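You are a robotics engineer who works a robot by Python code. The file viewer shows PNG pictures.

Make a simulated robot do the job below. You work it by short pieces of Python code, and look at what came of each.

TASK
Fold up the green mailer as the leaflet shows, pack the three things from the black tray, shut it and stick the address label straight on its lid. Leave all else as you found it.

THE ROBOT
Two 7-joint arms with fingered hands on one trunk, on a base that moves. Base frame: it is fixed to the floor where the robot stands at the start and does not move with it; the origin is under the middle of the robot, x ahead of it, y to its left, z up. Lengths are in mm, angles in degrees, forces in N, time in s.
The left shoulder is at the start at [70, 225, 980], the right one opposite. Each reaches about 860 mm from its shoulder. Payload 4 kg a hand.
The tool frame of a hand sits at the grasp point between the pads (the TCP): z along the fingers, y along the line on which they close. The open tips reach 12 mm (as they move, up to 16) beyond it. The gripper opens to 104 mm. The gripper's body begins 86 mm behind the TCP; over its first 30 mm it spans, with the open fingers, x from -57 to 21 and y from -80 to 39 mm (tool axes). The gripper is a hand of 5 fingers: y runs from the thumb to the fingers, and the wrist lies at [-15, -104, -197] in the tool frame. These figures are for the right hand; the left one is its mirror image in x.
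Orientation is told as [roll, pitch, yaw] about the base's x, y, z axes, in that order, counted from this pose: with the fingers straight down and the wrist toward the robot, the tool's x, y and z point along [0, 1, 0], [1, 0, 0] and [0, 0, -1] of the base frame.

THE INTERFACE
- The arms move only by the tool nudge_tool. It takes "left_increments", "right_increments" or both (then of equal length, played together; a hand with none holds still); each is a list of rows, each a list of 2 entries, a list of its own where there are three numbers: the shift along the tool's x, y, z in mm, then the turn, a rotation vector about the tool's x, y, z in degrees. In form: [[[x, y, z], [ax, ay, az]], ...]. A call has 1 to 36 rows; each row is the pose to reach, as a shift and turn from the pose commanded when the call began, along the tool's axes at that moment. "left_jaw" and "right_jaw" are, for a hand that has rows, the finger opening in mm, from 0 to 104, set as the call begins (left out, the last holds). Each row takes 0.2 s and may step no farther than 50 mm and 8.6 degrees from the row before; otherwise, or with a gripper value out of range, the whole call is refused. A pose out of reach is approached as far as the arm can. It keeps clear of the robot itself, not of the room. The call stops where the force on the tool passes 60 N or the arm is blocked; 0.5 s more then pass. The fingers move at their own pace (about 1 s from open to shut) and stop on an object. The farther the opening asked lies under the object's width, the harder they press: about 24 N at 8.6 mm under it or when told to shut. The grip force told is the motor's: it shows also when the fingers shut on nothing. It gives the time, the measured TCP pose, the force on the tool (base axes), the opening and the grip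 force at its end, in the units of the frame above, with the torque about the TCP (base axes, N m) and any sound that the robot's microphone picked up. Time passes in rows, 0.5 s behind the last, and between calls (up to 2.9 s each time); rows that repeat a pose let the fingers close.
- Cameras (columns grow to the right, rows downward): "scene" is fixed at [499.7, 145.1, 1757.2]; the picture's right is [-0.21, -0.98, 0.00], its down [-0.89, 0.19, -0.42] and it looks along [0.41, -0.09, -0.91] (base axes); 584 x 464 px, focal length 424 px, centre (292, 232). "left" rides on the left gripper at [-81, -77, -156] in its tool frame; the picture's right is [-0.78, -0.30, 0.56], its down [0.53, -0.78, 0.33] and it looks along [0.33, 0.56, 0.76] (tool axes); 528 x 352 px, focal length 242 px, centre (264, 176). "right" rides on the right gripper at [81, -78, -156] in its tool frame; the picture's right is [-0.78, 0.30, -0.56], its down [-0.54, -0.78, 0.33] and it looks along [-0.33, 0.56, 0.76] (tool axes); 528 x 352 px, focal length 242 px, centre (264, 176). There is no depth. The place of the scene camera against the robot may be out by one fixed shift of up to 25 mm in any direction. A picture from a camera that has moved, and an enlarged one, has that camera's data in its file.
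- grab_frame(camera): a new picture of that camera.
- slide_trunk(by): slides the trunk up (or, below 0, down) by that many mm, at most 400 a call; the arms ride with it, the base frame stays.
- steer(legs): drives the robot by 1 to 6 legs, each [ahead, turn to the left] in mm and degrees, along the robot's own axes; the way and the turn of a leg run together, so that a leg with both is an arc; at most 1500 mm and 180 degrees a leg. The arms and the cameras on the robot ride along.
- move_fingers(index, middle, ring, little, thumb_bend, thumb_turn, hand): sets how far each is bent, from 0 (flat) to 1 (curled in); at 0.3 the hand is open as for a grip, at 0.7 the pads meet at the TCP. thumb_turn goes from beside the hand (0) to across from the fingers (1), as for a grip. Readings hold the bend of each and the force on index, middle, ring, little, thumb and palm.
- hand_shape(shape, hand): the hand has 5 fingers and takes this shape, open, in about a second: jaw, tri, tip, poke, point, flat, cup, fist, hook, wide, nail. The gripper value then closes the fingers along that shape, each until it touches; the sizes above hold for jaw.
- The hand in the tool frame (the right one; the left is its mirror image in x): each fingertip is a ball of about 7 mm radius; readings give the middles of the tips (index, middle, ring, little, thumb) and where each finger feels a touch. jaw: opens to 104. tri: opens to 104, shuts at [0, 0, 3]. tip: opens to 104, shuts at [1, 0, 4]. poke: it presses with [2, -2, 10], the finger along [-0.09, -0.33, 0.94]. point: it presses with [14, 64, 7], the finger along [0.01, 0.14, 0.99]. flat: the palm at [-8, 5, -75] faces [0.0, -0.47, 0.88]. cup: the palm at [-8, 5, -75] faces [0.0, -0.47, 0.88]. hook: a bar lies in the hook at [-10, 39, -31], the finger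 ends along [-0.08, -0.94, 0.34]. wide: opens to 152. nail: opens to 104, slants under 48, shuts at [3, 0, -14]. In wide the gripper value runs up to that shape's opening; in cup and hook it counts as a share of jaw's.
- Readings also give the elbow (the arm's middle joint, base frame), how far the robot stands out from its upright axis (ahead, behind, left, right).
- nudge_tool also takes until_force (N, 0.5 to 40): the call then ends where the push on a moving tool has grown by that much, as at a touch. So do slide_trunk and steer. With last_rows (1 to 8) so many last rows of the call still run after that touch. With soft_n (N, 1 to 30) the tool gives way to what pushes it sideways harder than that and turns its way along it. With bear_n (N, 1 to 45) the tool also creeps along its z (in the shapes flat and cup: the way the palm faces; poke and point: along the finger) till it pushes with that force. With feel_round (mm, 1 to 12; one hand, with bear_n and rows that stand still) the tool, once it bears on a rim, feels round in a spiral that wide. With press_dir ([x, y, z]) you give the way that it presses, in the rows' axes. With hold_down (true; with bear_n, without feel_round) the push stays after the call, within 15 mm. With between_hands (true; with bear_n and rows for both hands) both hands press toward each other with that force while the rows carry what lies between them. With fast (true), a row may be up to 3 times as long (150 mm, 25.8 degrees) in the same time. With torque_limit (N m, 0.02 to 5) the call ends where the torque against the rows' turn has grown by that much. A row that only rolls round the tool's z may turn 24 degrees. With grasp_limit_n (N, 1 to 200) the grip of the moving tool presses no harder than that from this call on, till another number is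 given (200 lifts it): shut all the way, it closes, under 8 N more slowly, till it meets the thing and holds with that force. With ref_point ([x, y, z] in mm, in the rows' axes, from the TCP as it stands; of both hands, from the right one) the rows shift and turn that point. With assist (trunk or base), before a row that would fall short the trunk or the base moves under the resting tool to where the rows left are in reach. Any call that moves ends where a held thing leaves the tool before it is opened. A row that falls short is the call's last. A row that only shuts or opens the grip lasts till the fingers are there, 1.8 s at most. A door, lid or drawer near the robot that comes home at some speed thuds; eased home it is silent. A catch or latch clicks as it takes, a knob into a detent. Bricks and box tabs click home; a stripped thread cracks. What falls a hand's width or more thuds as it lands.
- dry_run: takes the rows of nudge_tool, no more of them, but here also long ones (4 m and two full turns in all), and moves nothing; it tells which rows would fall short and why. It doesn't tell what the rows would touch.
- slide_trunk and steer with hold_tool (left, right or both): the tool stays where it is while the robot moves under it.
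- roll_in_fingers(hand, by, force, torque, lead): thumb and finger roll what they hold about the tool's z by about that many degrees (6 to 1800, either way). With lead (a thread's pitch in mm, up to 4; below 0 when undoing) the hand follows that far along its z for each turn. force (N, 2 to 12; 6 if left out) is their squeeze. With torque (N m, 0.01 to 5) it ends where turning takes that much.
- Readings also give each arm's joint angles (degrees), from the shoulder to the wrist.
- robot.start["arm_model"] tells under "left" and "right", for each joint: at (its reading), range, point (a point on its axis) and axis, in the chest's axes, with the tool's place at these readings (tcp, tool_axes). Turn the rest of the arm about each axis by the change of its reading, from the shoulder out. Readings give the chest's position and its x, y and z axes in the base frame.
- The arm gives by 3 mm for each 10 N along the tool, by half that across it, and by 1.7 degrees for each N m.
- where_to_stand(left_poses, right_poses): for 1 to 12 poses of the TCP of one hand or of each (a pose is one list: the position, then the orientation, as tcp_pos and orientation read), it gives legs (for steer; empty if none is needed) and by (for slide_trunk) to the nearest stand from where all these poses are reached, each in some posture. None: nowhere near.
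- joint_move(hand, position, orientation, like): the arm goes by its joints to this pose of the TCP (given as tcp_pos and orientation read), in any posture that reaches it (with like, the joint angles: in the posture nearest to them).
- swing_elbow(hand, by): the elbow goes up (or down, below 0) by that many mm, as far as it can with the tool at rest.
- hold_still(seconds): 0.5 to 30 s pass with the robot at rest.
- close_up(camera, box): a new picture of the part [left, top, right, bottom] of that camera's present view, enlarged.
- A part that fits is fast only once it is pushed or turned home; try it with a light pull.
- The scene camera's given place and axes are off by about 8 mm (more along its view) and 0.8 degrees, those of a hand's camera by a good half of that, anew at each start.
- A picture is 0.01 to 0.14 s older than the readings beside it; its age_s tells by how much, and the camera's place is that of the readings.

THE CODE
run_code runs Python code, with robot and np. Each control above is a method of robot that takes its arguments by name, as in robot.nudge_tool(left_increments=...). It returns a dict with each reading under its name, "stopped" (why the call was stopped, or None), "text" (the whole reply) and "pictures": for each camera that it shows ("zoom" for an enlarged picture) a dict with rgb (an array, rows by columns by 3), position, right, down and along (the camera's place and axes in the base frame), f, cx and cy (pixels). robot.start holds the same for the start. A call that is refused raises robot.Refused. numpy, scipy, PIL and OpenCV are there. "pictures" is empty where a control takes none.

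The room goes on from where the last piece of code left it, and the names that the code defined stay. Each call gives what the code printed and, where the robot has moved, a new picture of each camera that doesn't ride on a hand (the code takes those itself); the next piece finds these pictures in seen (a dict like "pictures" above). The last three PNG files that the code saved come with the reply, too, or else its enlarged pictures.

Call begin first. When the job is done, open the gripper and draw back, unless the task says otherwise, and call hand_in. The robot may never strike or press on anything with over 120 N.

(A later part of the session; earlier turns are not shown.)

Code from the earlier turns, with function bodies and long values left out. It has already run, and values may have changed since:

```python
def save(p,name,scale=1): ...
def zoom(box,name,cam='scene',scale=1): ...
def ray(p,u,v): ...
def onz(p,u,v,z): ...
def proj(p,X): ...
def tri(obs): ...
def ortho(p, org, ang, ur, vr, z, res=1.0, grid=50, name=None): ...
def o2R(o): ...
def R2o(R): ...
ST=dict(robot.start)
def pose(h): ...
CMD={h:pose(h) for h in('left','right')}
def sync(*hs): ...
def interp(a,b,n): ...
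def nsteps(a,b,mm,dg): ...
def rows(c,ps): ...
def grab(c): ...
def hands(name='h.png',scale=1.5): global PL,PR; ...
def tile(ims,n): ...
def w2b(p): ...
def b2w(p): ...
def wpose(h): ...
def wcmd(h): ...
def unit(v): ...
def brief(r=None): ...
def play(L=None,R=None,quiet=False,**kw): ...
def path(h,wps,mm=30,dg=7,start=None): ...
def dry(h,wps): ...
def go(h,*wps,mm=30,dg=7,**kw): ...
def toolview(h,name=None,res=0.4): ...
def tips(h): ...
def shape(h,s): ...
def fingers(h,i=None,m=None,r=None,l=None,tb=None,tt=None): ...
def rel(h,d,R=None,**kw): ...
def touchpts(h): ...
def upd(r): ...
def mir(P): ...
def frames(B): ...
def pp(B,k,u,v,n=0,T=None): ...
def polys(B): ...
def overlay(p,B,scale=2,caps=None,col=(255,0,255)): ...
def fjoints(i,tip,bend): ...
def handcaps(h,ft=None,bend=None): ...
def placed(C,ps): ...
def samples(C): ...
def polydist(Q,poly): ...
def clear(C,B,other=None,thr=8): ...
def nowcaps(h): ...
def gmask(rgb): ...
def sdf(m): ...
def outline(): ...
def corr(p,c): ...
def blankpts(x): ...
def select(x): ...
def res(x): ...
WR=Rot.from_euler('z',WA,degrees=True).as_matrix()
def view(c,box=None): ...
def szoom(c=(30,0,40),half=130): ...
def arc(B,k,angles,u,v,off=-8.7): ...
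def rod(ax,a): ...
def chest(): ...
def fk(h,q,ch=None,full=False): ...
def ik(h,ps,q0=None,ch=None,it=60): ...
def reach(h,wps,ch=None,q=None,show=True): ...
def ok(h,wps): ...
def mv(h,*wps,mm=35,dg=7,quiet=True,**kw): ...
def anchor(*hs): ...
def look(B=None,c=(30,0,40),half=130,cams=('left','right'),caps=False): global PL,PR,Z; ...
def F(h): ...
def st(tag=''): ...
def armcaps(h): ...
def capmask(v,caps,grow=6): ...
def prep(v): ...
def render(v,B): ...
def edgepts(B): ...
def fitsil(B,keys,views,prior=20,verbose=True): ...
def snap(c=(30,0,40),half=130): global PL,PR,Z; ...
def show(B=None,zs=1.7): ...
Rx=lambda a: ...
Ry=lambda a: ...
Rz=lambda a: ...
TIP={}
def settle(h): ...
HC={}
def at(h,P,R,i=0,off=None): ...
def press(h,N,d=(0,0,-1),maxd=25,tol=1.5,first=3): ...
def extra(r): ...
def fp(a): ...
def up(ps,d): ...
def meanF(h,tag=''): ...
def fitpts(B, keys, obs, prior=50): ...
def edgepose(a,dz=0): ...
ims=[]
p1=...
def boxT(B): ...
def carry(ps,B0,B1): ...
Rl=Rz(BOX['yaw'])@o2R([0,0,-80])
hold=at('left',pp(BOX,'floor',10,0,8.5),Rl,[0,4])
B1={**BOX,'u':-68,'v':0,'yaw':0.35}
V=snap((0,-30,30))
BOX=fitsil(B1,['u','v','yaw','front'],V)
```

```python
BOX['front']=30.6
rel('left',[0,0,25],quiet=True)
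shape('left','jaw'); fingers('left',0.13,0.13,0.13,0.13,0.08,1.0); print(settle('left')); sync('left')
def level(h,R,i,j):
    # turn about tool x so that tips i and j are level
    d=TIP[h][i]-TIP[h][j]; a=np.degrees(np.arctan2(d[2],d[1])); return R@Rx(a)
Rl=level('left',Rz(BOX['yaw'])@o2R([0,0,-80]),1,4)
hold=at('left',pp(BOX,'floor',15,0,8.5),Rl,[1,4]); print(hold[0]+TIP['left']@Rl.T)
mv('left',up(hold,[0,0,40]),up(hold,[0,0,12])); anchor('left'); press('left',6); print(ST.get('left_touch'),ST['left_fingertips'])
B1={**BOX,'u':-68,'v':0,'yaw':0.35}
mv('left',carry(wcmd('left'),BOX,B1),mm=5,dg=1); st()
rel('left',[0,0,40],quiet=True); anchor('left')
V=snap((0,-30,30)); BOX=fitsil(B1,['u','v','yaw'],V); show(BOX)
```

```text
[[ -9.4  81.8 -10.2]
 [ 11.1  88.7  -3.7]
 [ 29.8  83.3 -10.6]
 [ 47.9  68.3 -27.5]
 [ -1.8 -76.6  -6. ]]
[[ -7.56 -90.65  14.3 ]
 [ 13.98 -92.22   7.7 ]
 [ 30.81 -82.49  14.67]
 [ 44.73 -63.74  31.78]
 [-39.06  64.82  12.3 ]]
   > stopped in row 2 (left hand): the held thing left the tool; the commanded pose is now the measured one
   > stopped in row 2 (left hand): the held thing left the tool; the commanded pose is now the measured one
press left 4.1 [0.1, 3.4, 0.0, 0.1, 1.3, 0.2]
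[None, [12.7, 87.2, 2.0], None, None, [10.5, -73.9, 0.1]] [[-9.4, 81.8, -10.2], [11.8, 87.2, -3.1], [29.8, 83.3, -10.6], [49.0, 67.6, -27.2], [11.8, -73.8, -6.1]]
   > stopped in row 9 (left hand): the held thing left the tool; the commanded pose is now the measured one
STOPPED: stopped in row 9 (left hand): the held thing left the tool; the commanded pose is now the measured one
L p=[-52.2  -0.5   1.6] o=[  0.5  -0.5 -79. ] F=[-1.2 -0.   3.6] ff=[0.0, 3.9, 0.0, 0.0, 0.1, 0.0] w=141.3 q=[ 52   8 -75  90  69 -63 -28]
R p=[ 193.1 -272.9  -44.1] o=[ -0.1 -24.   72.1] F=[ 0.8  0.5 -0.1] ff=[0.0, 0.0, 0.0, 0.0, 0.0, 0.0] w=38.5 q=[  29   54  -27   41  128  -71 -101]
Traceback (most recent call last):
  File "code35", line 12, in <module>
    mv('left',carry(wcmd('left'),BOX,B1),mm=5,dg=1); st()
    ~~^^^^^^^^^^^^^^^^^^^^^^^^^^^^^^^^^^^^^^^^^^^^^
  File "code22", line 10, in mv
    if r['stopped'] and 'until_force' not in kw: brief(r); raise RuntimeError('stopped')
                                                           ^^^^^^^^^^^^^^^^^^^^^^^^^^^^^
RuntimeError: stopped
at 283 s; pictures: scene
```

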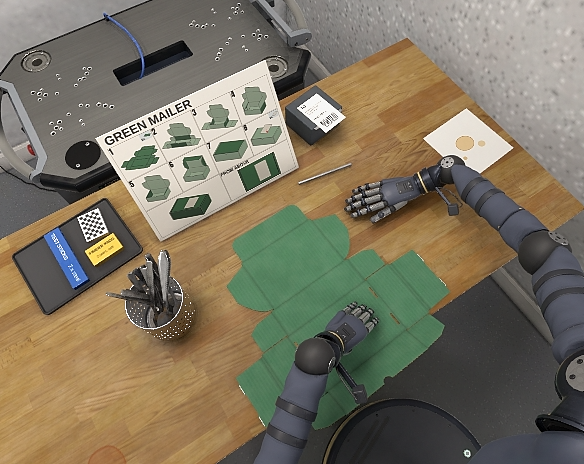

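```python
def level(h,R,i,j):
    d=TIP[h][i]-TIP[h][j]; a=np.degrees(np.arctan2(d[2],d[1])); return R@Rx(-a)
print(ST['left_fingertips'],ST.get('left_touch'))
rel('left',[0,0,40],quiet=True); anchor('left'); brief()
V=snap((0,-30,30)); BOX=fitsil({**BOX,'u':-38,'v':-10},['u','v','yaw'],V); show(BOX)
```

```text
[[-9.4, 81.8, -10.2], [14.3, 89.1, -5.5], [29.8, 83.3, -10.6], [49.0, 67.6, -27.2], [22.3, -70.7, -8.0]] [None, [13.5, 89.4, 0.7], None, None, None]
L p=[-51.2  -1.3  40.8] o=[  0.4  -0.2 -78.7] F=[ 0.1 -0.7 -0.5] ff=[0.0, 0.0, 0.1, 0.1, 0.0, 0.0] w=142.1 q=[ 55   8 -73  93  70 -67 -24]
R p=[ 193.5 -272.9  -44.5] o=[ -0.1 -24.   72.1] F=[-0.  -0.7 -0.5] ff=[0.0, 0.1, 0.1, 0.0, 0.0, 0.0] w=38.5 q=[  29   54  -27   41  128  -71 -101]
{'u': -32.7, 'v': -10.4, 'yaw': 4.0} res 0.48 [250, 91, 120]
at 284 s; pictures: scene, a.png, b.png
```

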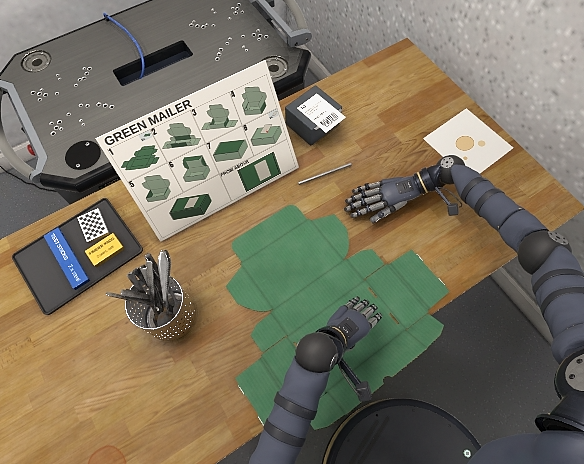

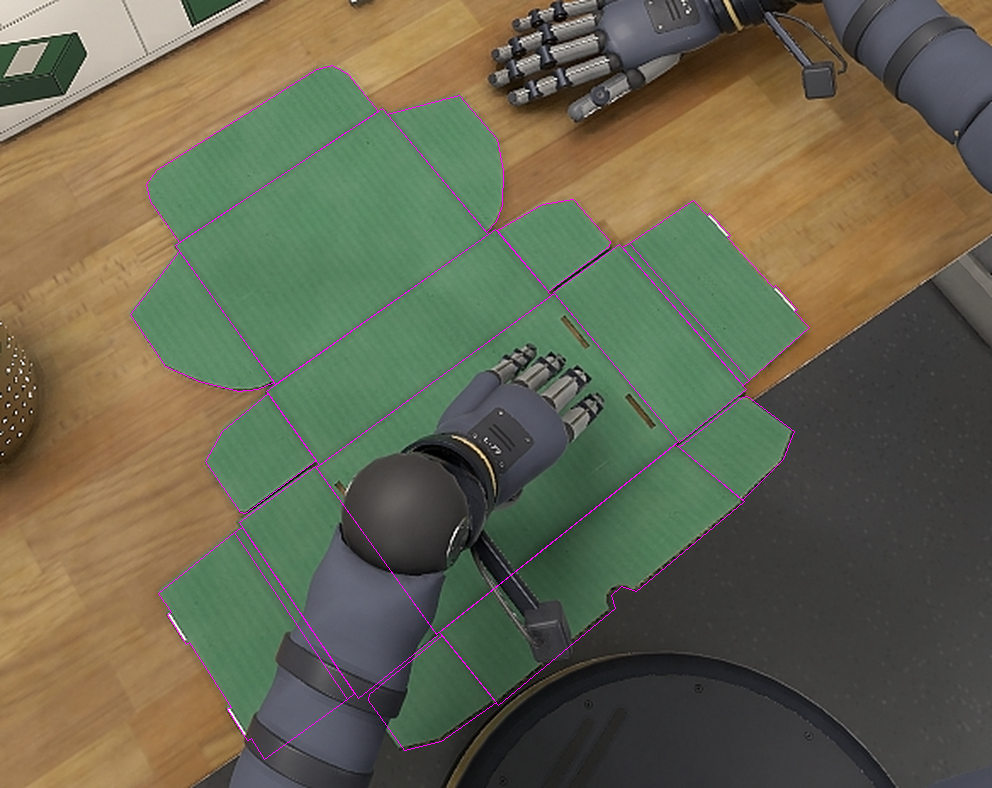

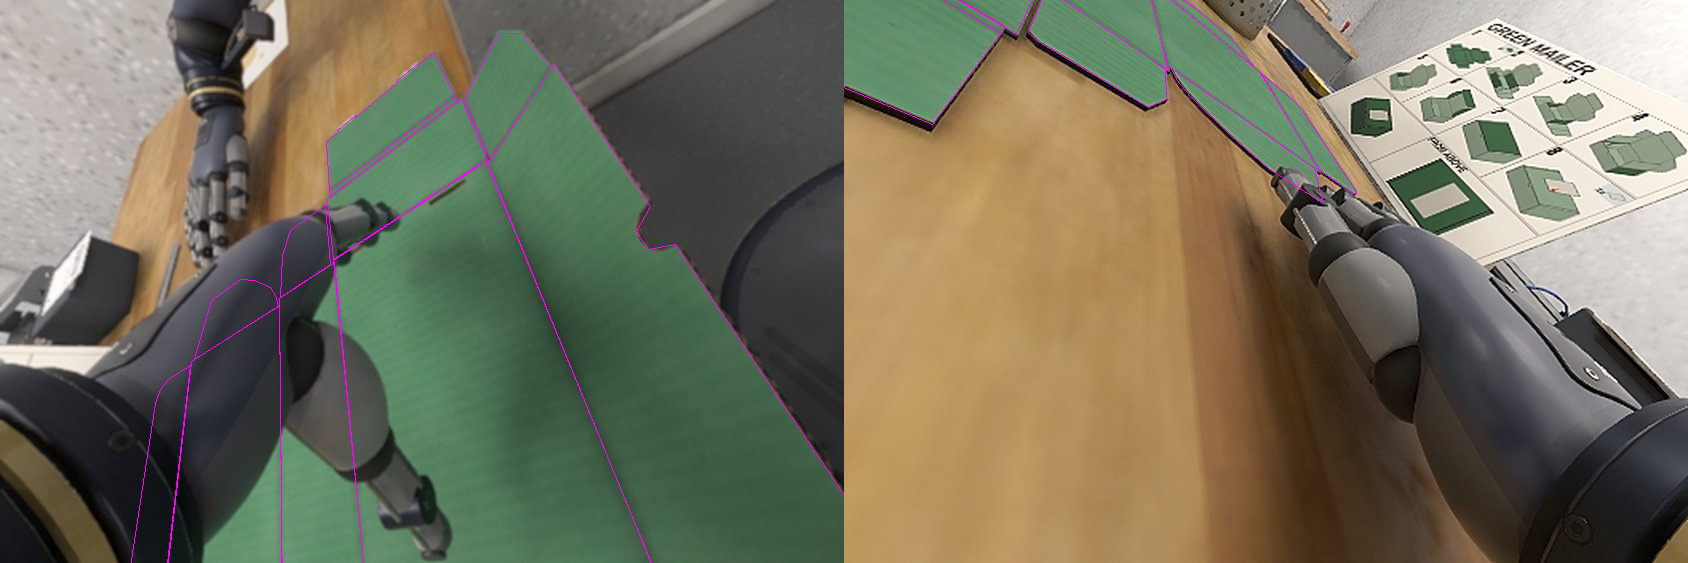

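```python
def both(Lw,Rw,mm=30,dg=7,chk=True,**kw):
    cl,cr=wcmd('left'),wcmd('right');L_=[];R_=[]
    if chk:
        r=robot.dry_run(left_increments=rows(CMD['left'],[(w2b(p),WR@R) for p,R in Lw]),right_increments=rows(CMD['right'],[(w2b(p),WR@R) for p,R in Rw]))
        if 'fall short' in r['text']: print(r['text']); raise RuntimeError('not reachable')
    for a,b in zip(Lw,Rw):
        n=max(nsteps(cl,a,mm,dg),nsteps(cr,b,mm,dg));L_+=interp(cl,a,n);R_+=interp(cr,b,n);cl,cr=a,b
    r=play(L=L_,R=R_,quiet=True,**kw)
    if r['stopped'] and 'until_force' not in kw: brief(r); raise RuntimeError('stopped')
    return r
mv('right',up(wcmd('right'),[0,-20,90])); mv('left',up(wcmd('left'),[0,60,60]))
shape('left','poke');shape('right','poke');settle('left');settle('right');sync()
RL,RR=o2R([0,0,-20]),o2R([0,0,40])
def pull(B,du,z): return at('left',pp(B,'floor',69+du,232)*[1,1,0]+[0,0,z],RL),at('right',pp(B,'floor',69+du,-232)*[1,1,0]+[0,0,z],RR)
a,b=pull(BOX,20,60); a2,b2=pull(BOX,20,18)
print(clear(placed(HC['left'],a2),BOX),clear(placed(HC['right'],b2),BOX))
both([a,a2],[b,b2]); anchor()
for h in('left','right'):
    rel(h,[0,0,-18],mm=1.5,until_force=1.5,quiet=True); rel(h,[0,0,0.8],quiet=True); print(tips(h)[0])
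B1={**BOX,'u':-68,'yaw':0.35}
a3,b3=pull(B1,5.5,0); a3[0][2]=wcmd('left')[0][2]; b3[0][2]=wcmd('right')[0][2]
both([a3],[b3],mm=5); st()
both([up(a3,[12,0,0]),up(a3,[12,0,70])],[up(b3,[12,0,0]),up(b3,[12,0,70])],mm=15); anchor()
V=snap((0,-30,30)); BOX=fitsil(B1,['u','v','yaw'],V); show(BOX)
```

```text
[] []
[ 44.9  224.75   7.11]
[  72.98 -235.59    6.49]
 | L F [-0.2  0.6  0.3] [0.9, 0.0, 0.0, 0.0, 0.0, 0.0] | R F [ 1.3 -0.3  3.2] [2.5, 0.0, 0.0, 0.0, 0.0, 0.0]
{'u': -61.7, 'v': -8.3, 'yaw': -0.1} res 0.48 [273, 101, 121]
at 305 s; pictures: scene, a.png, b.png
```

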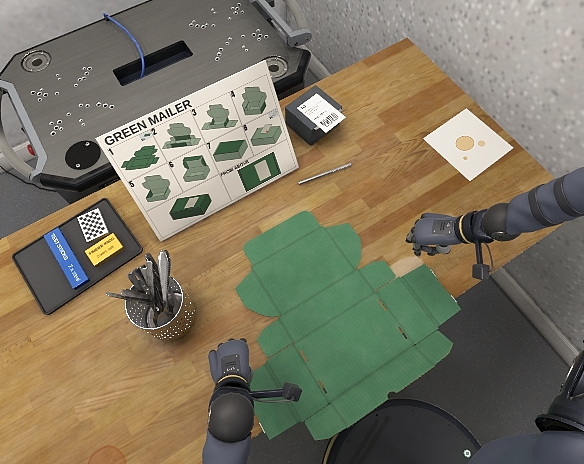

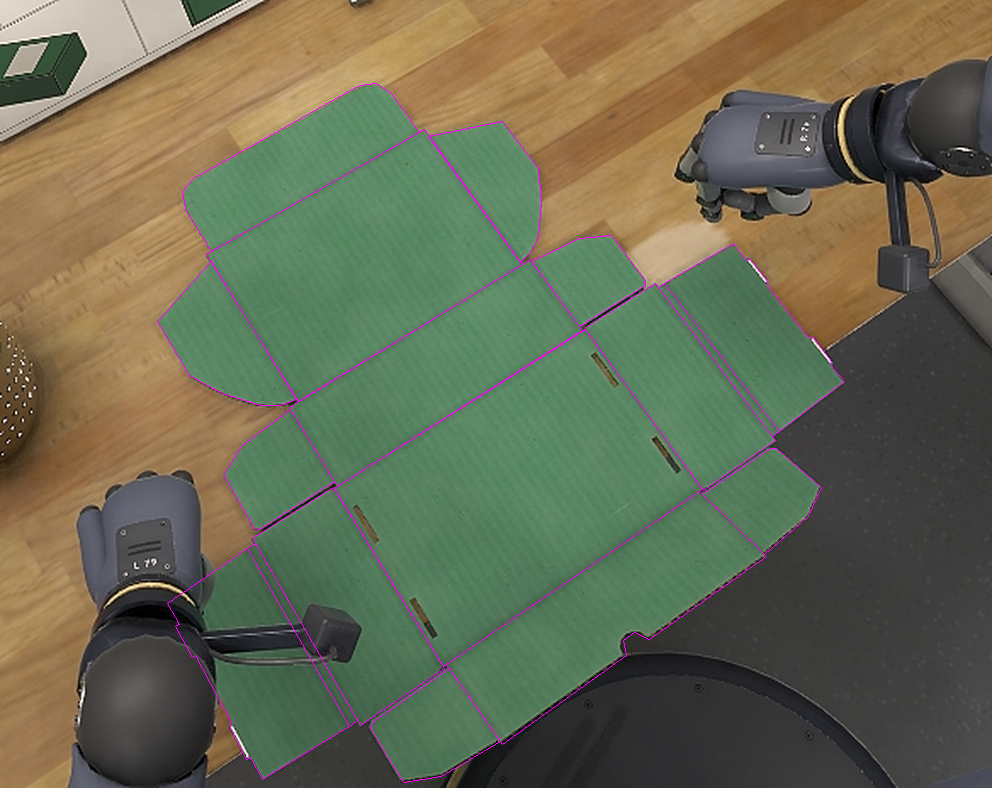

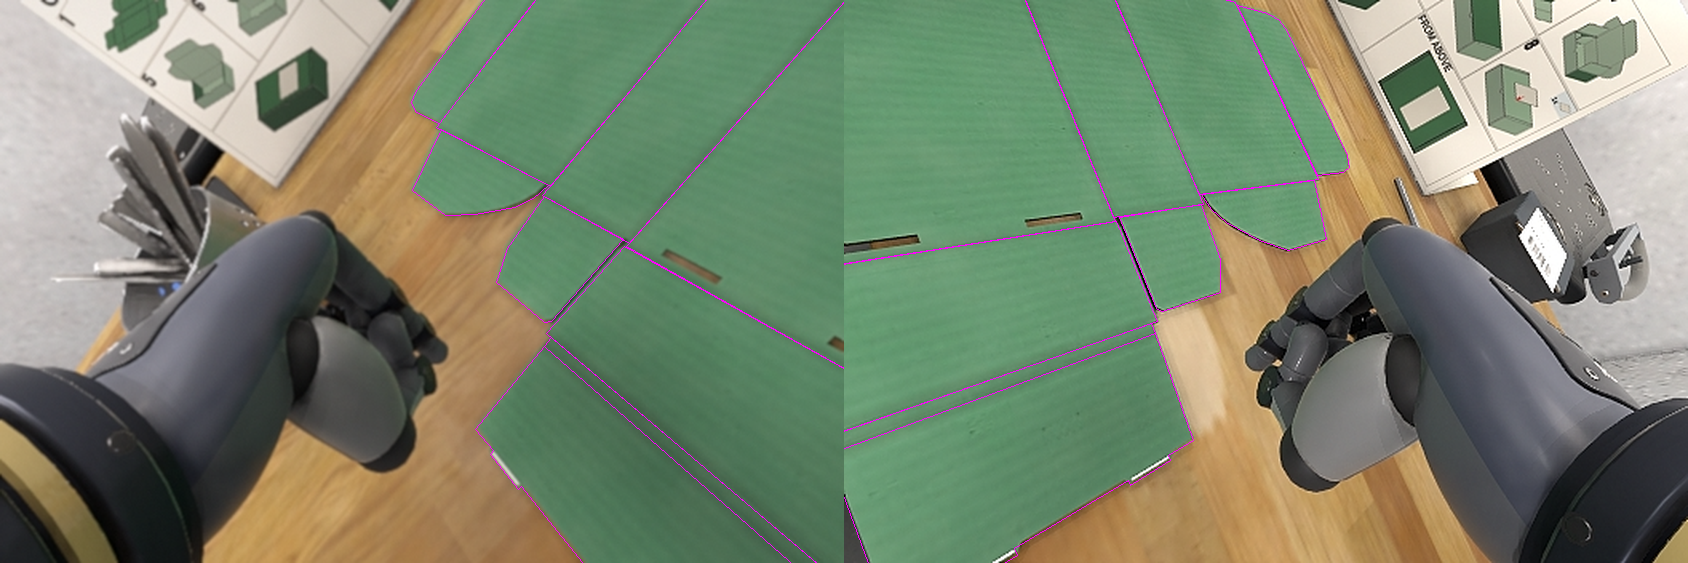

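```python
mv('right',up(wcmd('right'),[30,-60,30])); shape('right','flat'); fingers('right',0.04,0.04,0.04,0.04); settle('right'); sync('right')
Rq=o2R([0,-24,75])
wait=at('right',pp(BOX,'floor',236,-192,9.5),Rq,1)
print(clear(placed(HC['right'],wait),BOX,thr=15))
mv('right',up(wait,[0,0,70]),up(wait,[0,0,15])); anchor('right'); mv('right',wait,mm=8)
tp=at('left',pp(BOX,'floor',-66,0,8.5),o2R([0,0,-45]))
mv('left',up(tp,[0,0,70]),up(tp,[0,0,8])); anchor('left')
rel('left',[0,0,-14],mm=1,until_force=2,quiet=True); print(tips('left')[0])
rel('left',[0,0,-6],mm=1,quiet=True); meanF('left'); print(tips('left')[0])
V=snap((30,-30,30)); show(BOX)
```

```text
[('table', 'mid3', 4.0)]
[-126.22   -8.77   11.31]
 | L F [ 0.1 -1.8  4.9] [4.7, 0.1, 0.0, 0.0, 0.0, 0.0] | R F [-0.  -0.1 -0.3] [0.1, 0.0, 0.1, 0.1, 0.0, 0.0]
[-126.28  -11.31    8.7 ]
at 321 s; pictures: scene, a.png, b.png
```

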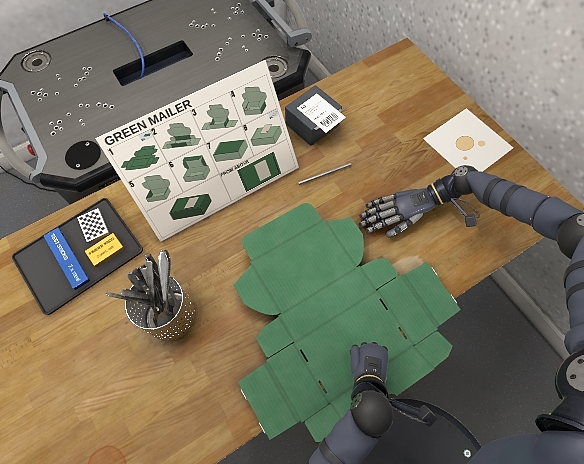

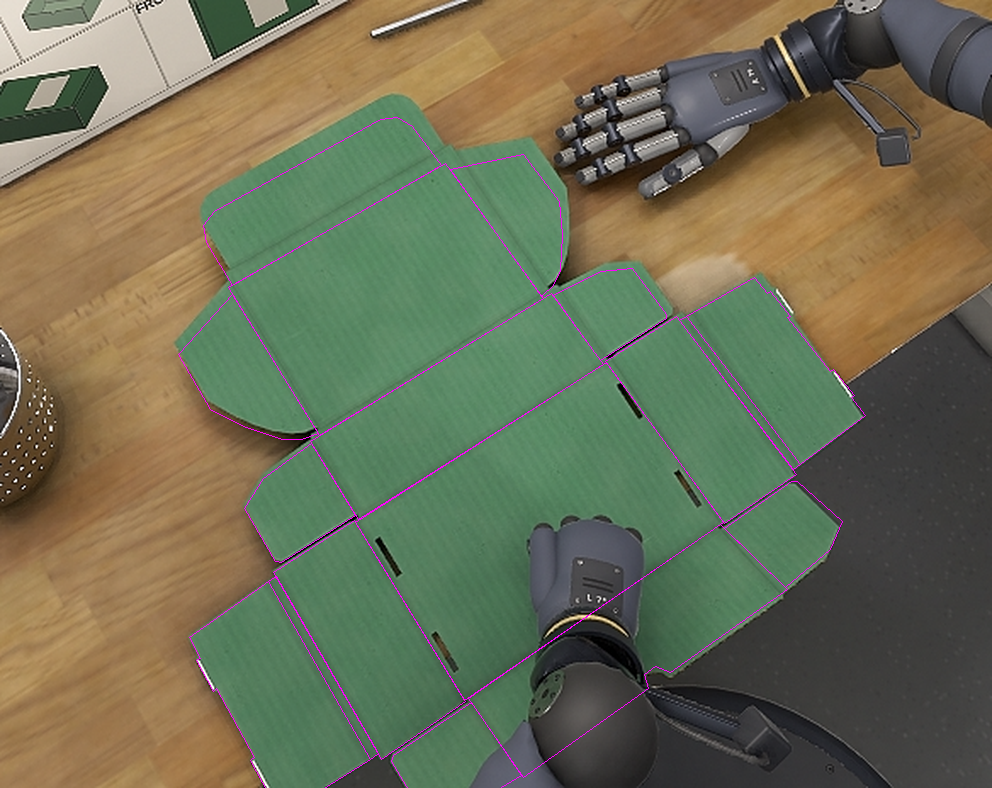

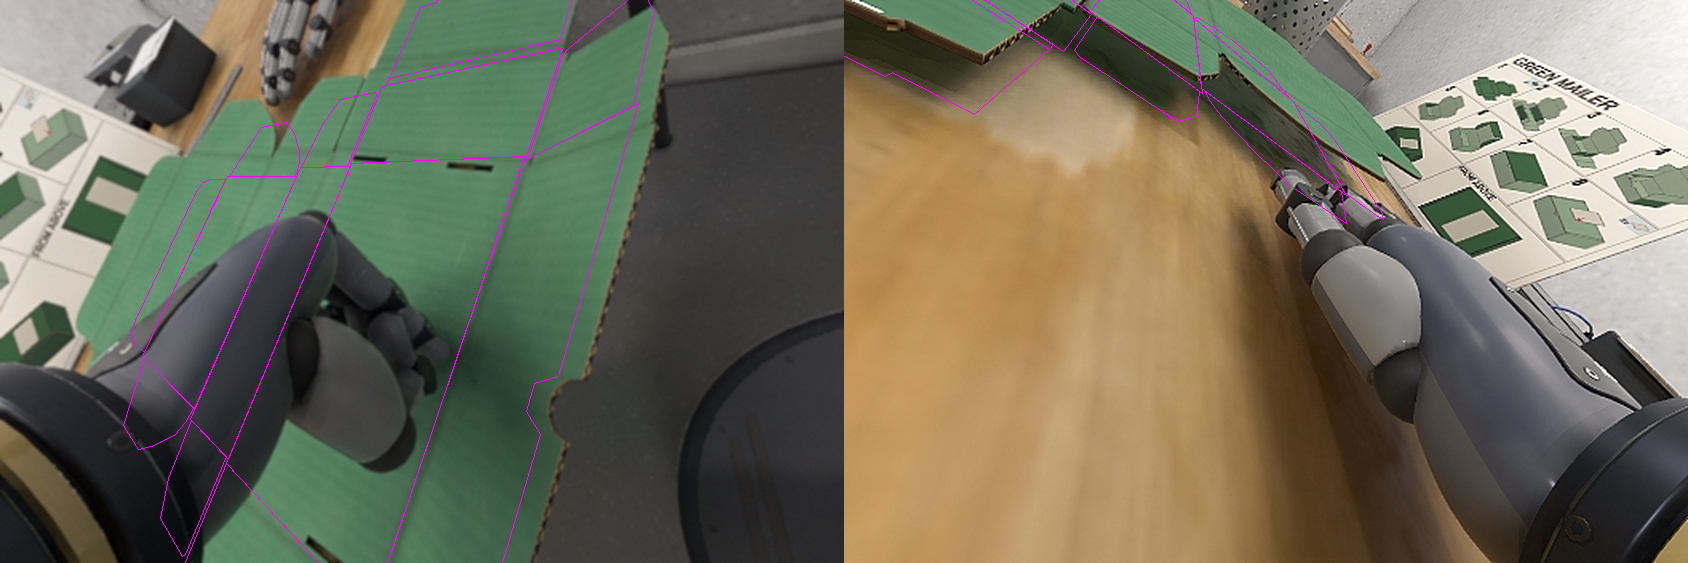

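```python
rel('left',[0,0,-2],mm=1,quiet=True)
ins=at('right',pp(BOX,'floor',236,-122,9.5),Rq,1)
mv('right',ins,mm=8); st()
rel('left',[0,0,20],mm=2,quiet=True)
hold=at('left',pp(BOX,'floor',-8,-15,8.5),o2R([0,-15,-30]))
CL=placed(HC['left'],hold)
def bp(a):
    e=min(13,a*0.6); B={**BOX,'back':a,'lid':e,'wingR':e*0.7}
    R=Ry(-np.interp(a,[10,120],[0,55]))@o2R([0,np.interp(a,[10,40],[-24,-30]),np.interp(a,[10,40,120],[75,75,85])])
    return at('right',pp(B,'lid',np.interp(a,[10,60],[236,225]),-112,-9 -np.interp(a,[0,20],[0,3])),R,np.array([0,1])),B
angs=[10,20,35,50,70,90,105,120]
for a in angs:
    q,B=bp(a); print(a,clear(placed(HC['right'],q),B,CL),clear(CL,B))
reach('right',[bp(a)[0] for a in angs]);reach('left',[hold]); print(ok('right',[bp(a)[0] for a in angs]))
V=snap((30,-30,30)); show(BOX)
```

```text
| L F [-1.4  0.6  4.2] [4.4, 0.0, 0.0, 0.0, 0.1, 0.0] | R F [0.4 0.4 0.1] [0.0, 0.0, 0.0, 0.0, 0.0, 0.0]
10 [('lid', 'idx3', 1.1), ('wingR', 'rng2', -9.5)] [('floor', 'idx3', 0.0), ('table', 'idx3', 3.0)]
20 [('lid', 'idx3', 0.9), ('wingR', 'mid1', -9.9)] [('floor', 'idx3', 0.0), ('table', 'idx3', 3.0)]
35 [('lid', 'idx3', 0.2), ('wingR', 'idx2', -9.4)] [('floor', 'idx3', 0.0), ('table', 'idx3', 3.0)]
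50 [('lid', 'idx3', -0.0), ('wingR', 'idx2', -9.2)] [('floor', 'idx3', 0.0), ('table', 'idx3', 3.0)]
70 [('lid', 'idx3', 0.0), ('wingR', 'idx2', -9.0)] [('floor', 'idx3', 0.0), ('table', 'idx3', 3.0)]
90 [('lid', 'idx3', 0.4), ('wingR', 'idx2', -9.5)] [('floor', 'idx3', 0.0), ('table', 'idx3', 3.0)]
105 [('lid', 'idx3', 0.7), ('wingR', 'idx1', -10.4)] [('floor', 'idx3', 0.0), ('table', 'idx3', 3.0)]
120 [('lid', 'idx3', 1.0), ('wingR', 'idx2', -7.5)] [('floor', 'idx3', 0.0), ('back', 'rng1', 7.5), ('lid', 'palm', -16.5), ('tuck', 'flange', -2.1), ('table', 'idx3', 3.0)]
r [ 11  46   0  69 105 -70 -83] err 0.0 margin 45(j6) elbow [-187. -390.  148.]
r [  6  42  10  77 101 -72 -83] err 0.0 margin 43(j6) elbow [-209. -384.  131.]
r [  1  38  19  85 101 -73 -86] err 0.0 margin 42(j6) elbow [-238. -380.  115.]
r [ -5  35  26  93 102 -73 -91] err 0.0 margin 42(j6) elbow [-264. -378.  106.]
r [-11  32  32 104 103 -74 -97] err 0.0 margin 40(j4) elbow [-302. -377.   98.]
r [ -18   26   39  112  105  -76 -106] err 0.0 margin 32(j4) elbow [-346. -365.   89.]
r [ -22   21   42  117  106  -78 -115] err 0.0 margin 27(j4) elbow [-381. -348.   83.]
r [ -26   14   45  119  107  -81 -126] err 0.0 margin 25(j4) elbow [-415. -324.   79.]
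l [ 35  11 -77 112   7 -64  38] err 0.0 margin 32(j4) elbow [-328.  337.  103.]
True
at 327 s; pictures: scene, a.png, b.png
```

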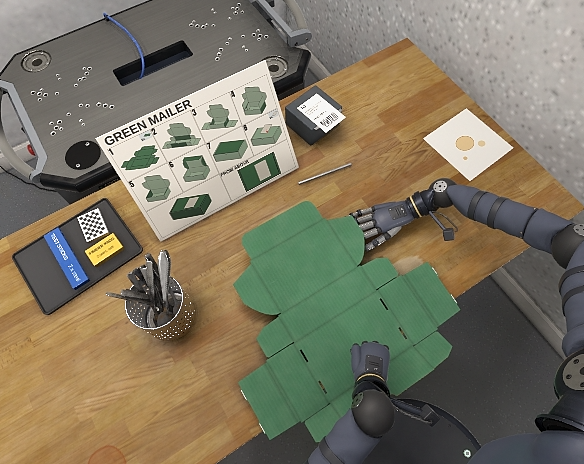

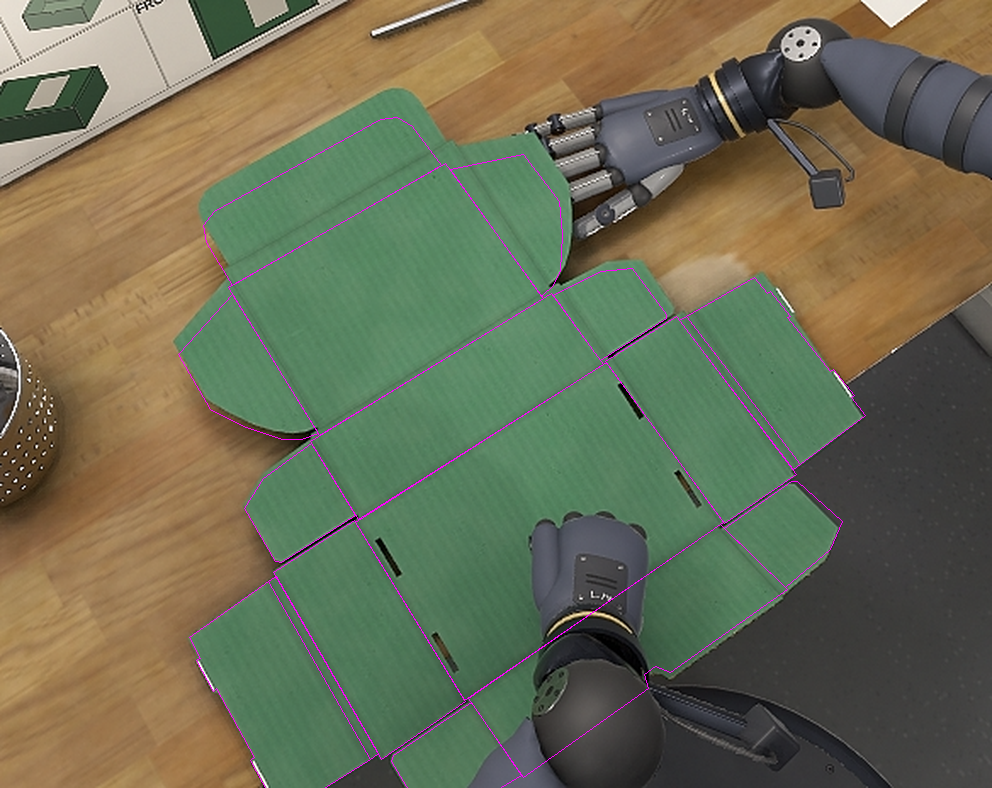

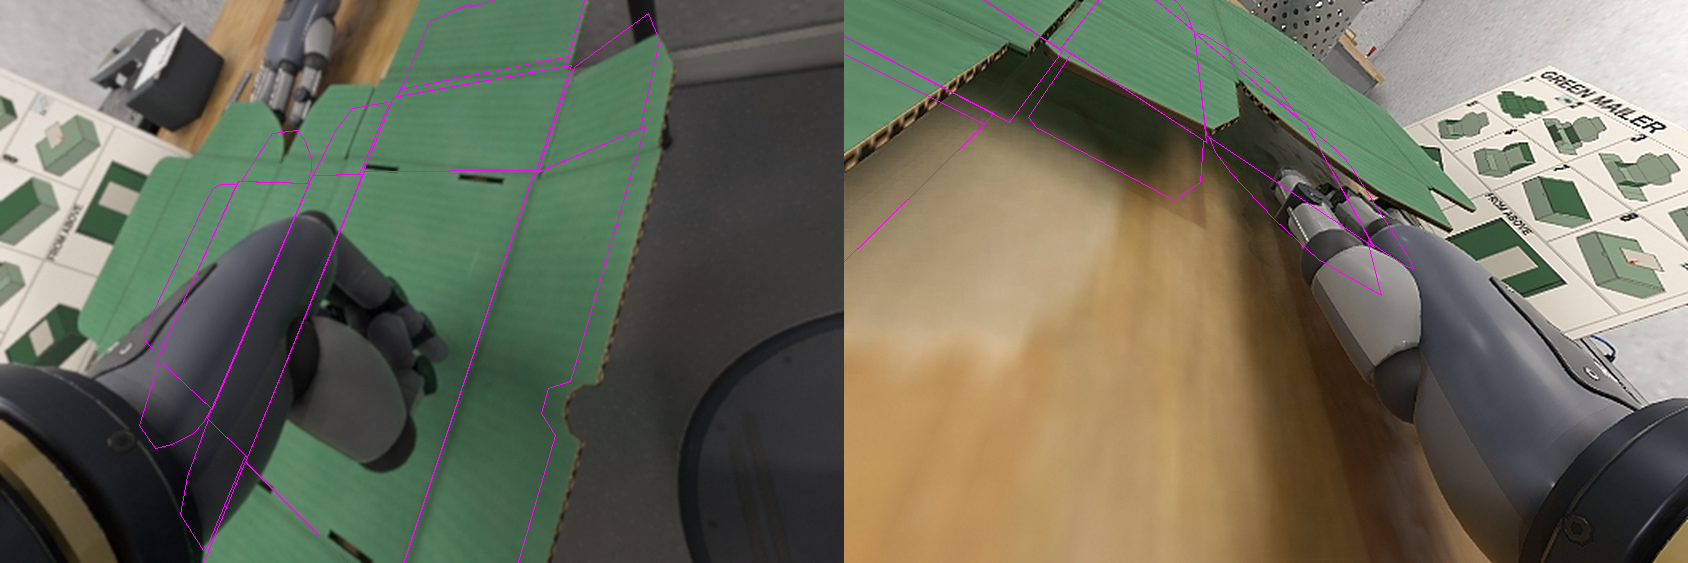

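```python
hold=at('left',pp(BOX,'floor',-8,-15,8.5),o2R([0,-34,-30]))
CL=placed(HC['left'],hold)
def bp(a):
    e=min(12,a*0.5); B={**BOX,'back':a,'lid':e,'wingR':e*0.8}
    R=Ry(-np.interp(a,[10,120],[0,75]))@o2R([0,np.interp(a,[10,35],[-24,-40]),np.interp(a,[10,40,120],[75,80,85])])
    return at('right',pp(B,'lid',np.interp(a,[10,60],[236,222]),-114,-10),R,np.array([0,1])),B
for a in angs:
    q,B=bp(a); print(a,clear(placed(HC['right'],q),B,CL),clear(CL,B))
reach('right',[bp(a)[0] for a in angs[::2]]);reach('left',[hold]); print(ok('right',[bp(a)[0] for a in angs]))
mv('left',up(hold,[0,0,25]),up(hold,[0,0,14]),mm=15); anchor('left'); press('left',18,first=6); print(tips('left')[0])
for a in (14,25,40,55):
    mv('right',bp(a)[0],mm=8,dg=4); meanF('right',a)
V=snap((30,-30,60)); B1=fitsil(bp(55)[1],['u','v','yaw','back','lid','wingR'],V); show(B1)
```

```text
10 [('lid', 'idx3', 2.6), ('wingR', 'mid2', -9.0)] [('floor', 'idx3', 0.0), ('table', 'idx3', 3.0)]
20 [('lid', 'idx3', 2.5), ('wingR', 'idx2', -8.9)] [('floor', 'idx3', 0.0), ('table', 'idx3', 3.0)]
35 [('lid', 'idx3', 2.8), ('wingR', 'idx1', -10.3)] [('floor', 'idx3', 0.0), ('table', 'idx3', 3.0)]
50 [('lid', 'idx3', 2.7), ('wingR', 'idx1', -10.3)] [('floor', 'idx3', 0.0), ('table', 'idx3', 3.0)]
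70 [('lid', 'idx3', 2.7), ('wingR', 'idx1', -10.3)] [('floor', 'idx3', 0.0), ('table', 'idx3', 3.0)]
90 [('lid', 'idx3', 2.8), ('wingR', 'idx1', -9.9)] [('floor', 'idx3', 0.0), ('table', 'idx3', 3.0)]
105 [('lid', 'idx3', 2.9), ('wingR', 'idx1', -9.4), ('table', 'cam', 7.8)] [('floor', 'idx3', 0.0), ('table', 'idx3', 3.0)]
120 [('lid', 'idx3', 3.0), ('wingR', 'idx1', -8.6), ('table', 'cam', -10.7)] [('floor', 'idx3', 0.0), ('lid', 'palm', 1.7), ('table', 'idx3', 3.0)]
r [ 11  46   0  68 105 -70 -84] err 0.0 margin 45(j6) elbow [-187. -390.  148.]
r [   8   34   19   70  109  -82 -105] err 0.0 margin 33(j6) elbow [-210. -351.  107.]
r [  -4   30   30   91  111  -82 -118] err 0.0 margin 33(j6) elbow [-271. -353.   88.]
r [ -13   18   41  105  112  -88 -138] err 0.0 margin 27(j6) elbow [-340. -321.   66.]
l [ 20  17 -72 113 -15 -41  42] err 0.0 margin 31(j4) elbow [-408.  341.   71.]
True
press left 17.5 [17.2, 0.1, 0.0, 0.1, 0.0, 0.0]
[-68.37 -22.97   7.08]
14 | L F [ 1.1  2.6 17.1] [16.6, 0.0, 0.1, 0.2, 0.1, 0.0] | R F [-1.  -2.5 -2.7] [2.4, 0.1, 0.0, 0.1, 1.9, 0.0]
25 | L F [ 1.4  0.7 17.2] [16.9, 0.1, 0.1, 0.1, 0.0, 0.0] | R F [ 0.9 -1.8 -2. ] [1.7, 0.0, 0.0, 0.0, 1.4, 0.0]
40 | L F [-1.3  1.6 16.5] [16.4, 0.1, 0.0, 0.0, 0.1, 0.0] | R F [ 1.3 -1.4 -1.9] [2.0, 0.0, 0.0, 0.1, 0.9, 0.1]
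55 | L F [-2.6  2.9 15.7] [15.8, 0.0, 0.1, 0.0, 0.0, 0.0] | R F [ 1.9 -1.5 -0.8] [1.4, 0.0, 0.0, 0.0, 1.0, 0.0]
{'u': -62.9, 'v': -7.1, 'yaw': 0.5, 'back': 57.9, 'lid': 7.1, 'wingR': 18.5} res 0.65 [215, 156, 179]
at 353 s; pictures: scene, a.png, b.png
```

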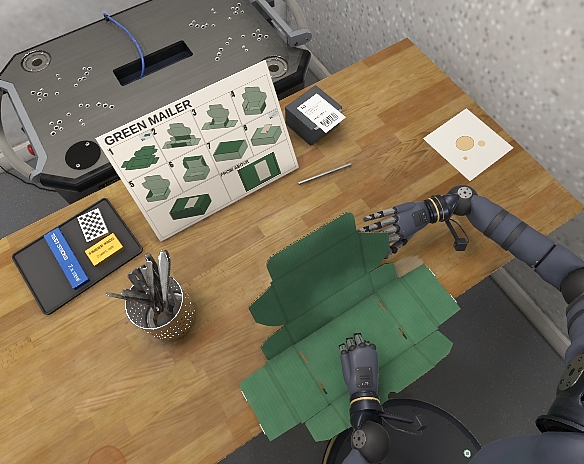

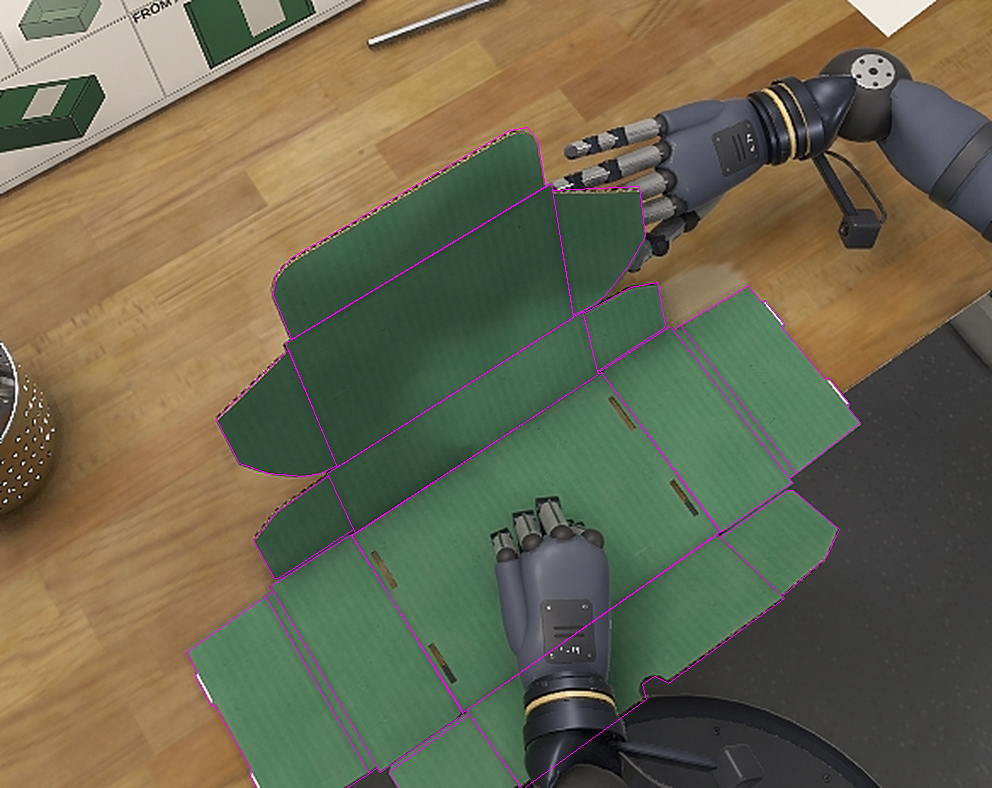

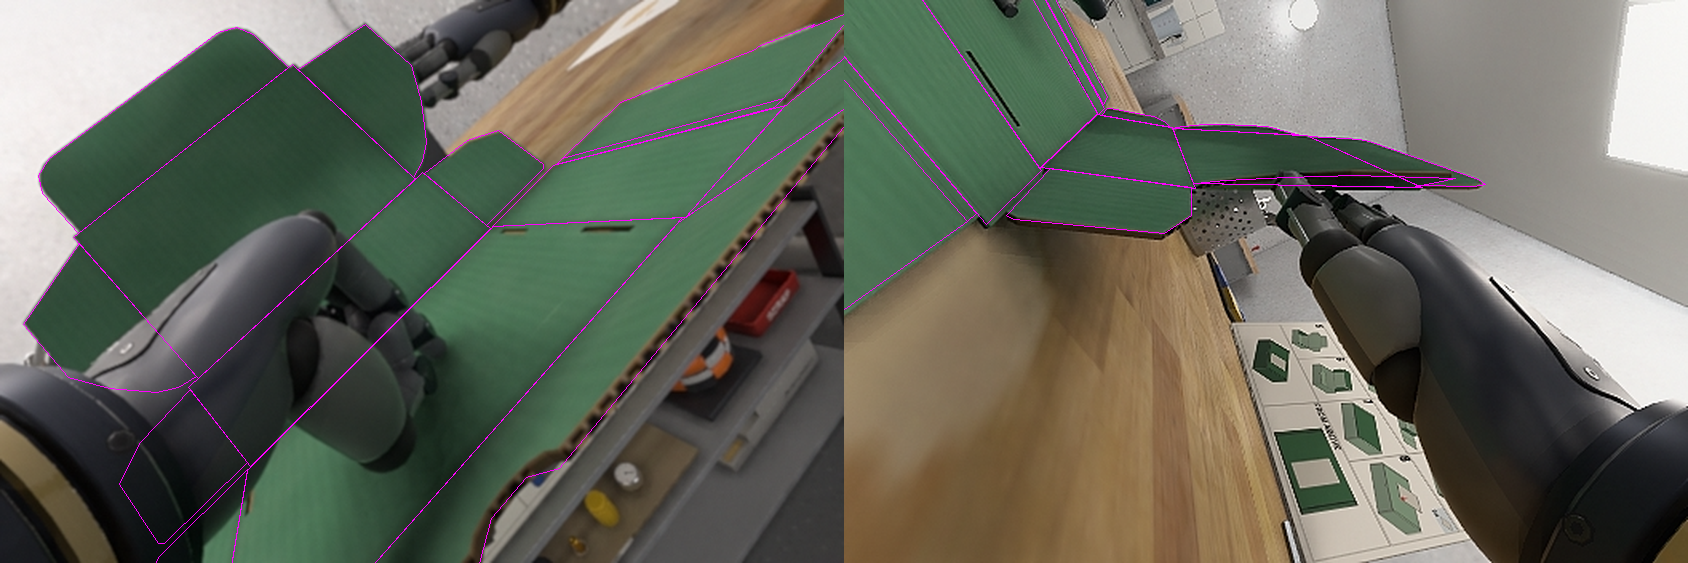

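```python
BOX.update(u=-62.5,v=-7.5,yaw=0.3)
def bp(a):
    e=8; B={**BOX,'back':a,'lid':e,'wingR':20}
    R=Ry(-np.interp(a,[55,120],[31,62]))@o2R([0,-40,np.interp(a,[55,120],[81,85])])
    return at('right',pp(B,'lid',np.interp(a,[55,100],[223,240]),-114,-10),R,np.array([0,1])),B
for a in (58,75,90,105,118):
    q,B=bp(a); print(a,clear(placed(HC['right'],q),B,CL,thr=20),clear(CL,B))
for a in (70,85,100,112):
    mv('right',bp(a)[0],mm=8,dg=4); meanF('right',a)
V=snap((-30,-30,90)); B1=fitsil(bp(112)[1],['u','v','yaw','back','lid','wingR'],V); show(B1)
```

```text
58 [('lid', 'idx3', 2.9), ('wingR', 'th3', -2.8)] [('floor', 'idx3', 0.0), ('table', 'idx3', 3.0)]
75 [('lid', 'idx3', 2.7), ('wingR', 'th3', -8.7)] [('floor', 'idx3', 0.0), ('table', 'idx3', 3.0)]
90 [('lid', 'idx3', 2.7), ('wingR', 'th3', -7.2)] [('floor', 'idx3', 0.0), ('table', 'idx3', 3.0)]
105 [('lid', 'idx3', 2.8), ('wingR', 'th3', -4.3)] [('floor', 'idx3', 0.0), ('table', 'idx3', 3.0)]
118 [('lid', 'idx3', 3.0), ('wingR', 'idx3', -4.8), ('table', 'cam', 18.0)] [('floor', 'idx3', 0.0), ('table', 'idx3', 3.0)]
   > stopped in row 2 (right hand): the held thing left the tool; the commanded pose is now the measured one
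70 | L F [-3.3  2.5 15.6] [4.0, 0.0, 0.0, 0.0, 0.0, 0.0] | R F [ 1.2 -0.4 -1.3] [0.3, 0.1, 0.0, 0.1, 1.7, 0.0]
85 | L F [-2.5  1.3  8.6] [8.8, 0.1, 0.0, 0.1, 0.0, 0.1] | R F [ 1.8 -2.2 -1.4] [1.3, 0.0, 0.0, 0.0, 2.5, 0.1]
100 | L F [-4.3  2.1 11.9] [12.4, 0.1, 0.1, 0.0, 0.0, 0.1] | R F [ 3.1 -2.5 -2.4] [1.1, 0.0, 0.0, 0.0, 4.5, 0.1]
112 | L F [-2.9  2.1  7.9] [7.7, 0.1, 0.1, 0.1, 0.0, 0.0] | R F [ 2.1 -5.3 -1.5] [2.6, 0.0, 0.1, 0.1, 5.2, 0.0]
{'u': -63.6, 'v': -7.1, 'yaw': -0.4, 'back': 112.4, 'lid': 12.1, 'wingR': 18.2} res 0.82 [218, 80, 159]
at 362 s; pictures: scene, a.png, b.png
```

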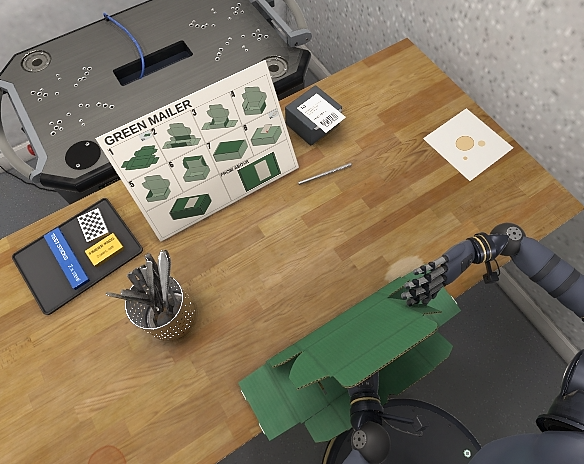

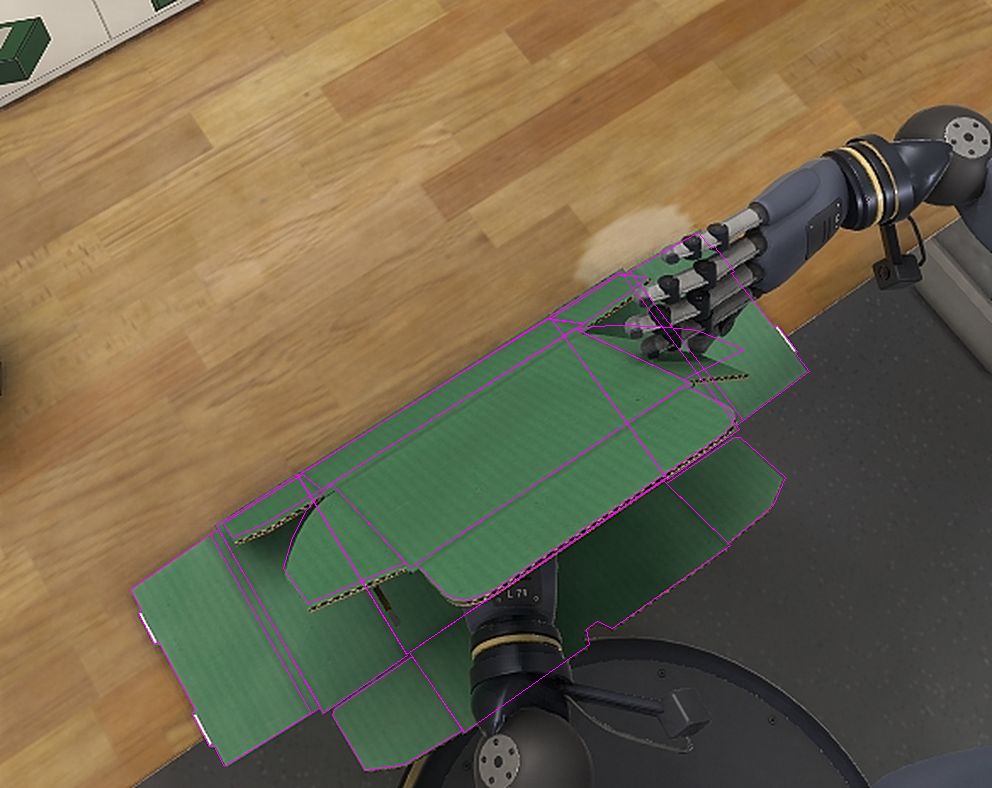

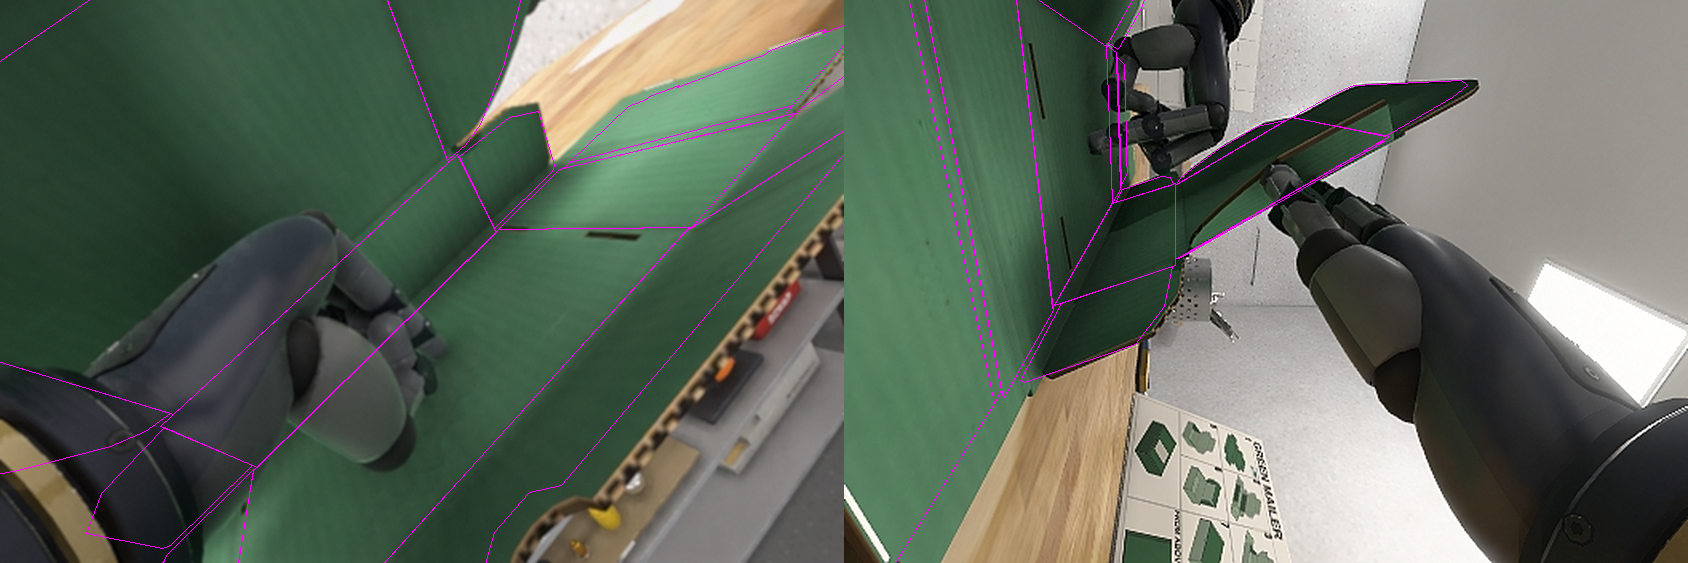

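```python
rel('left',[0,0,-3],mm=1,quiet=True); meanF('left'); print(ST['right_fingertips'])
V=snap((-30,-30,90)); B1=fitsil({**B1,'wingR':45},['u','v','yaw','back','lid','wingR'],V)
mv('right',up(bp(95)[0],[0,-10,0]),up(bp(78)[0],[0,-25,0]),mm=8,dg=4); st()
mv('right',up(bp(72)[0],[0,-90,0]),mm=15); shape('right','flat'); anchor('right')
V=snap((-30,-30,90)); BOX=fitsil({**B1,'back':90,'lid':0,'wingR':25},['u','v','yaw','back','lid','wingR','wingL','tuck'],V); show(BOX)
```

```text
| L F [-3.8  2.7 10.9] [11.2, 0.0, 0.1, 0.0, 0.0, 0.0] | R F [ 2.7 -5.9 -2.8] [2.9, 0.1, 0.0, 0.0, 6.8, 0.1]
[[13.8, 93.8, -21.9], [-11.0, 100.6, -14.7], [-32.2, 92.3, -19.7], [-54.7, 73.1, -33.7], [46.1, 53.9, -45.6]]
{'u': -65.2, 'v': -7.4, 'yaw': -1.0, 'back': 112.9, 'lid': 9.2, 'wingR': 30.1} res 0.56 [217, 76, 172]
   > stopped in row 5 (right hand): the held thing left the tool; the commanded pose is now the measured one
STOPPED: stopped in row 5 (right hand): the held thing left the tool; the commanded pose is now the measured one
L p=[-70.6 -22.2   9. ] o=[ -0.3 -35.2 -30.2] F=[-2.5  0.5  2.6] ff=[3.0, 0.1, 0.0, 0.1, 0.1, 0.0] w=0.0 q=[ 20  18 -74 112 -18 -38  45]
R p=[  30.7 -190.6  110.5] o=[-63.4 -26.4 121.6] F=[ 0.8 -0.7  0.3] ff=[0.2, 0.0, 0.1, 0.0, 1.3, 0.0] w=38.5 q=[ -32   45   28  106  138  -63 -142]
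Traceback (most recent call last):
  File "code42", line 4, in <module>
    mv('right',up(bp(95)[0],[0,-10,0]),up(bp(78)[0],[0,-25,0]),mm=8,dg=4); st()
    ~~^^^^^^^^^^^^^^^^^^^^^^^^^^^^^^^^^^^^^^^^^^^^^^^^^^^^^^^^^^^^^^^^^^^
  File "code22", line 10, in mv
    if r['stopped'] and 'until_force' not in kw: brief(r); raise RuntimeError('stopped')
                                                           ^^^^^^^^^^^^^^^^^^^^^^^^^^^^^
RuntimeError: stopped
at 366 s; pictures: scene, 464_zoom.png
```

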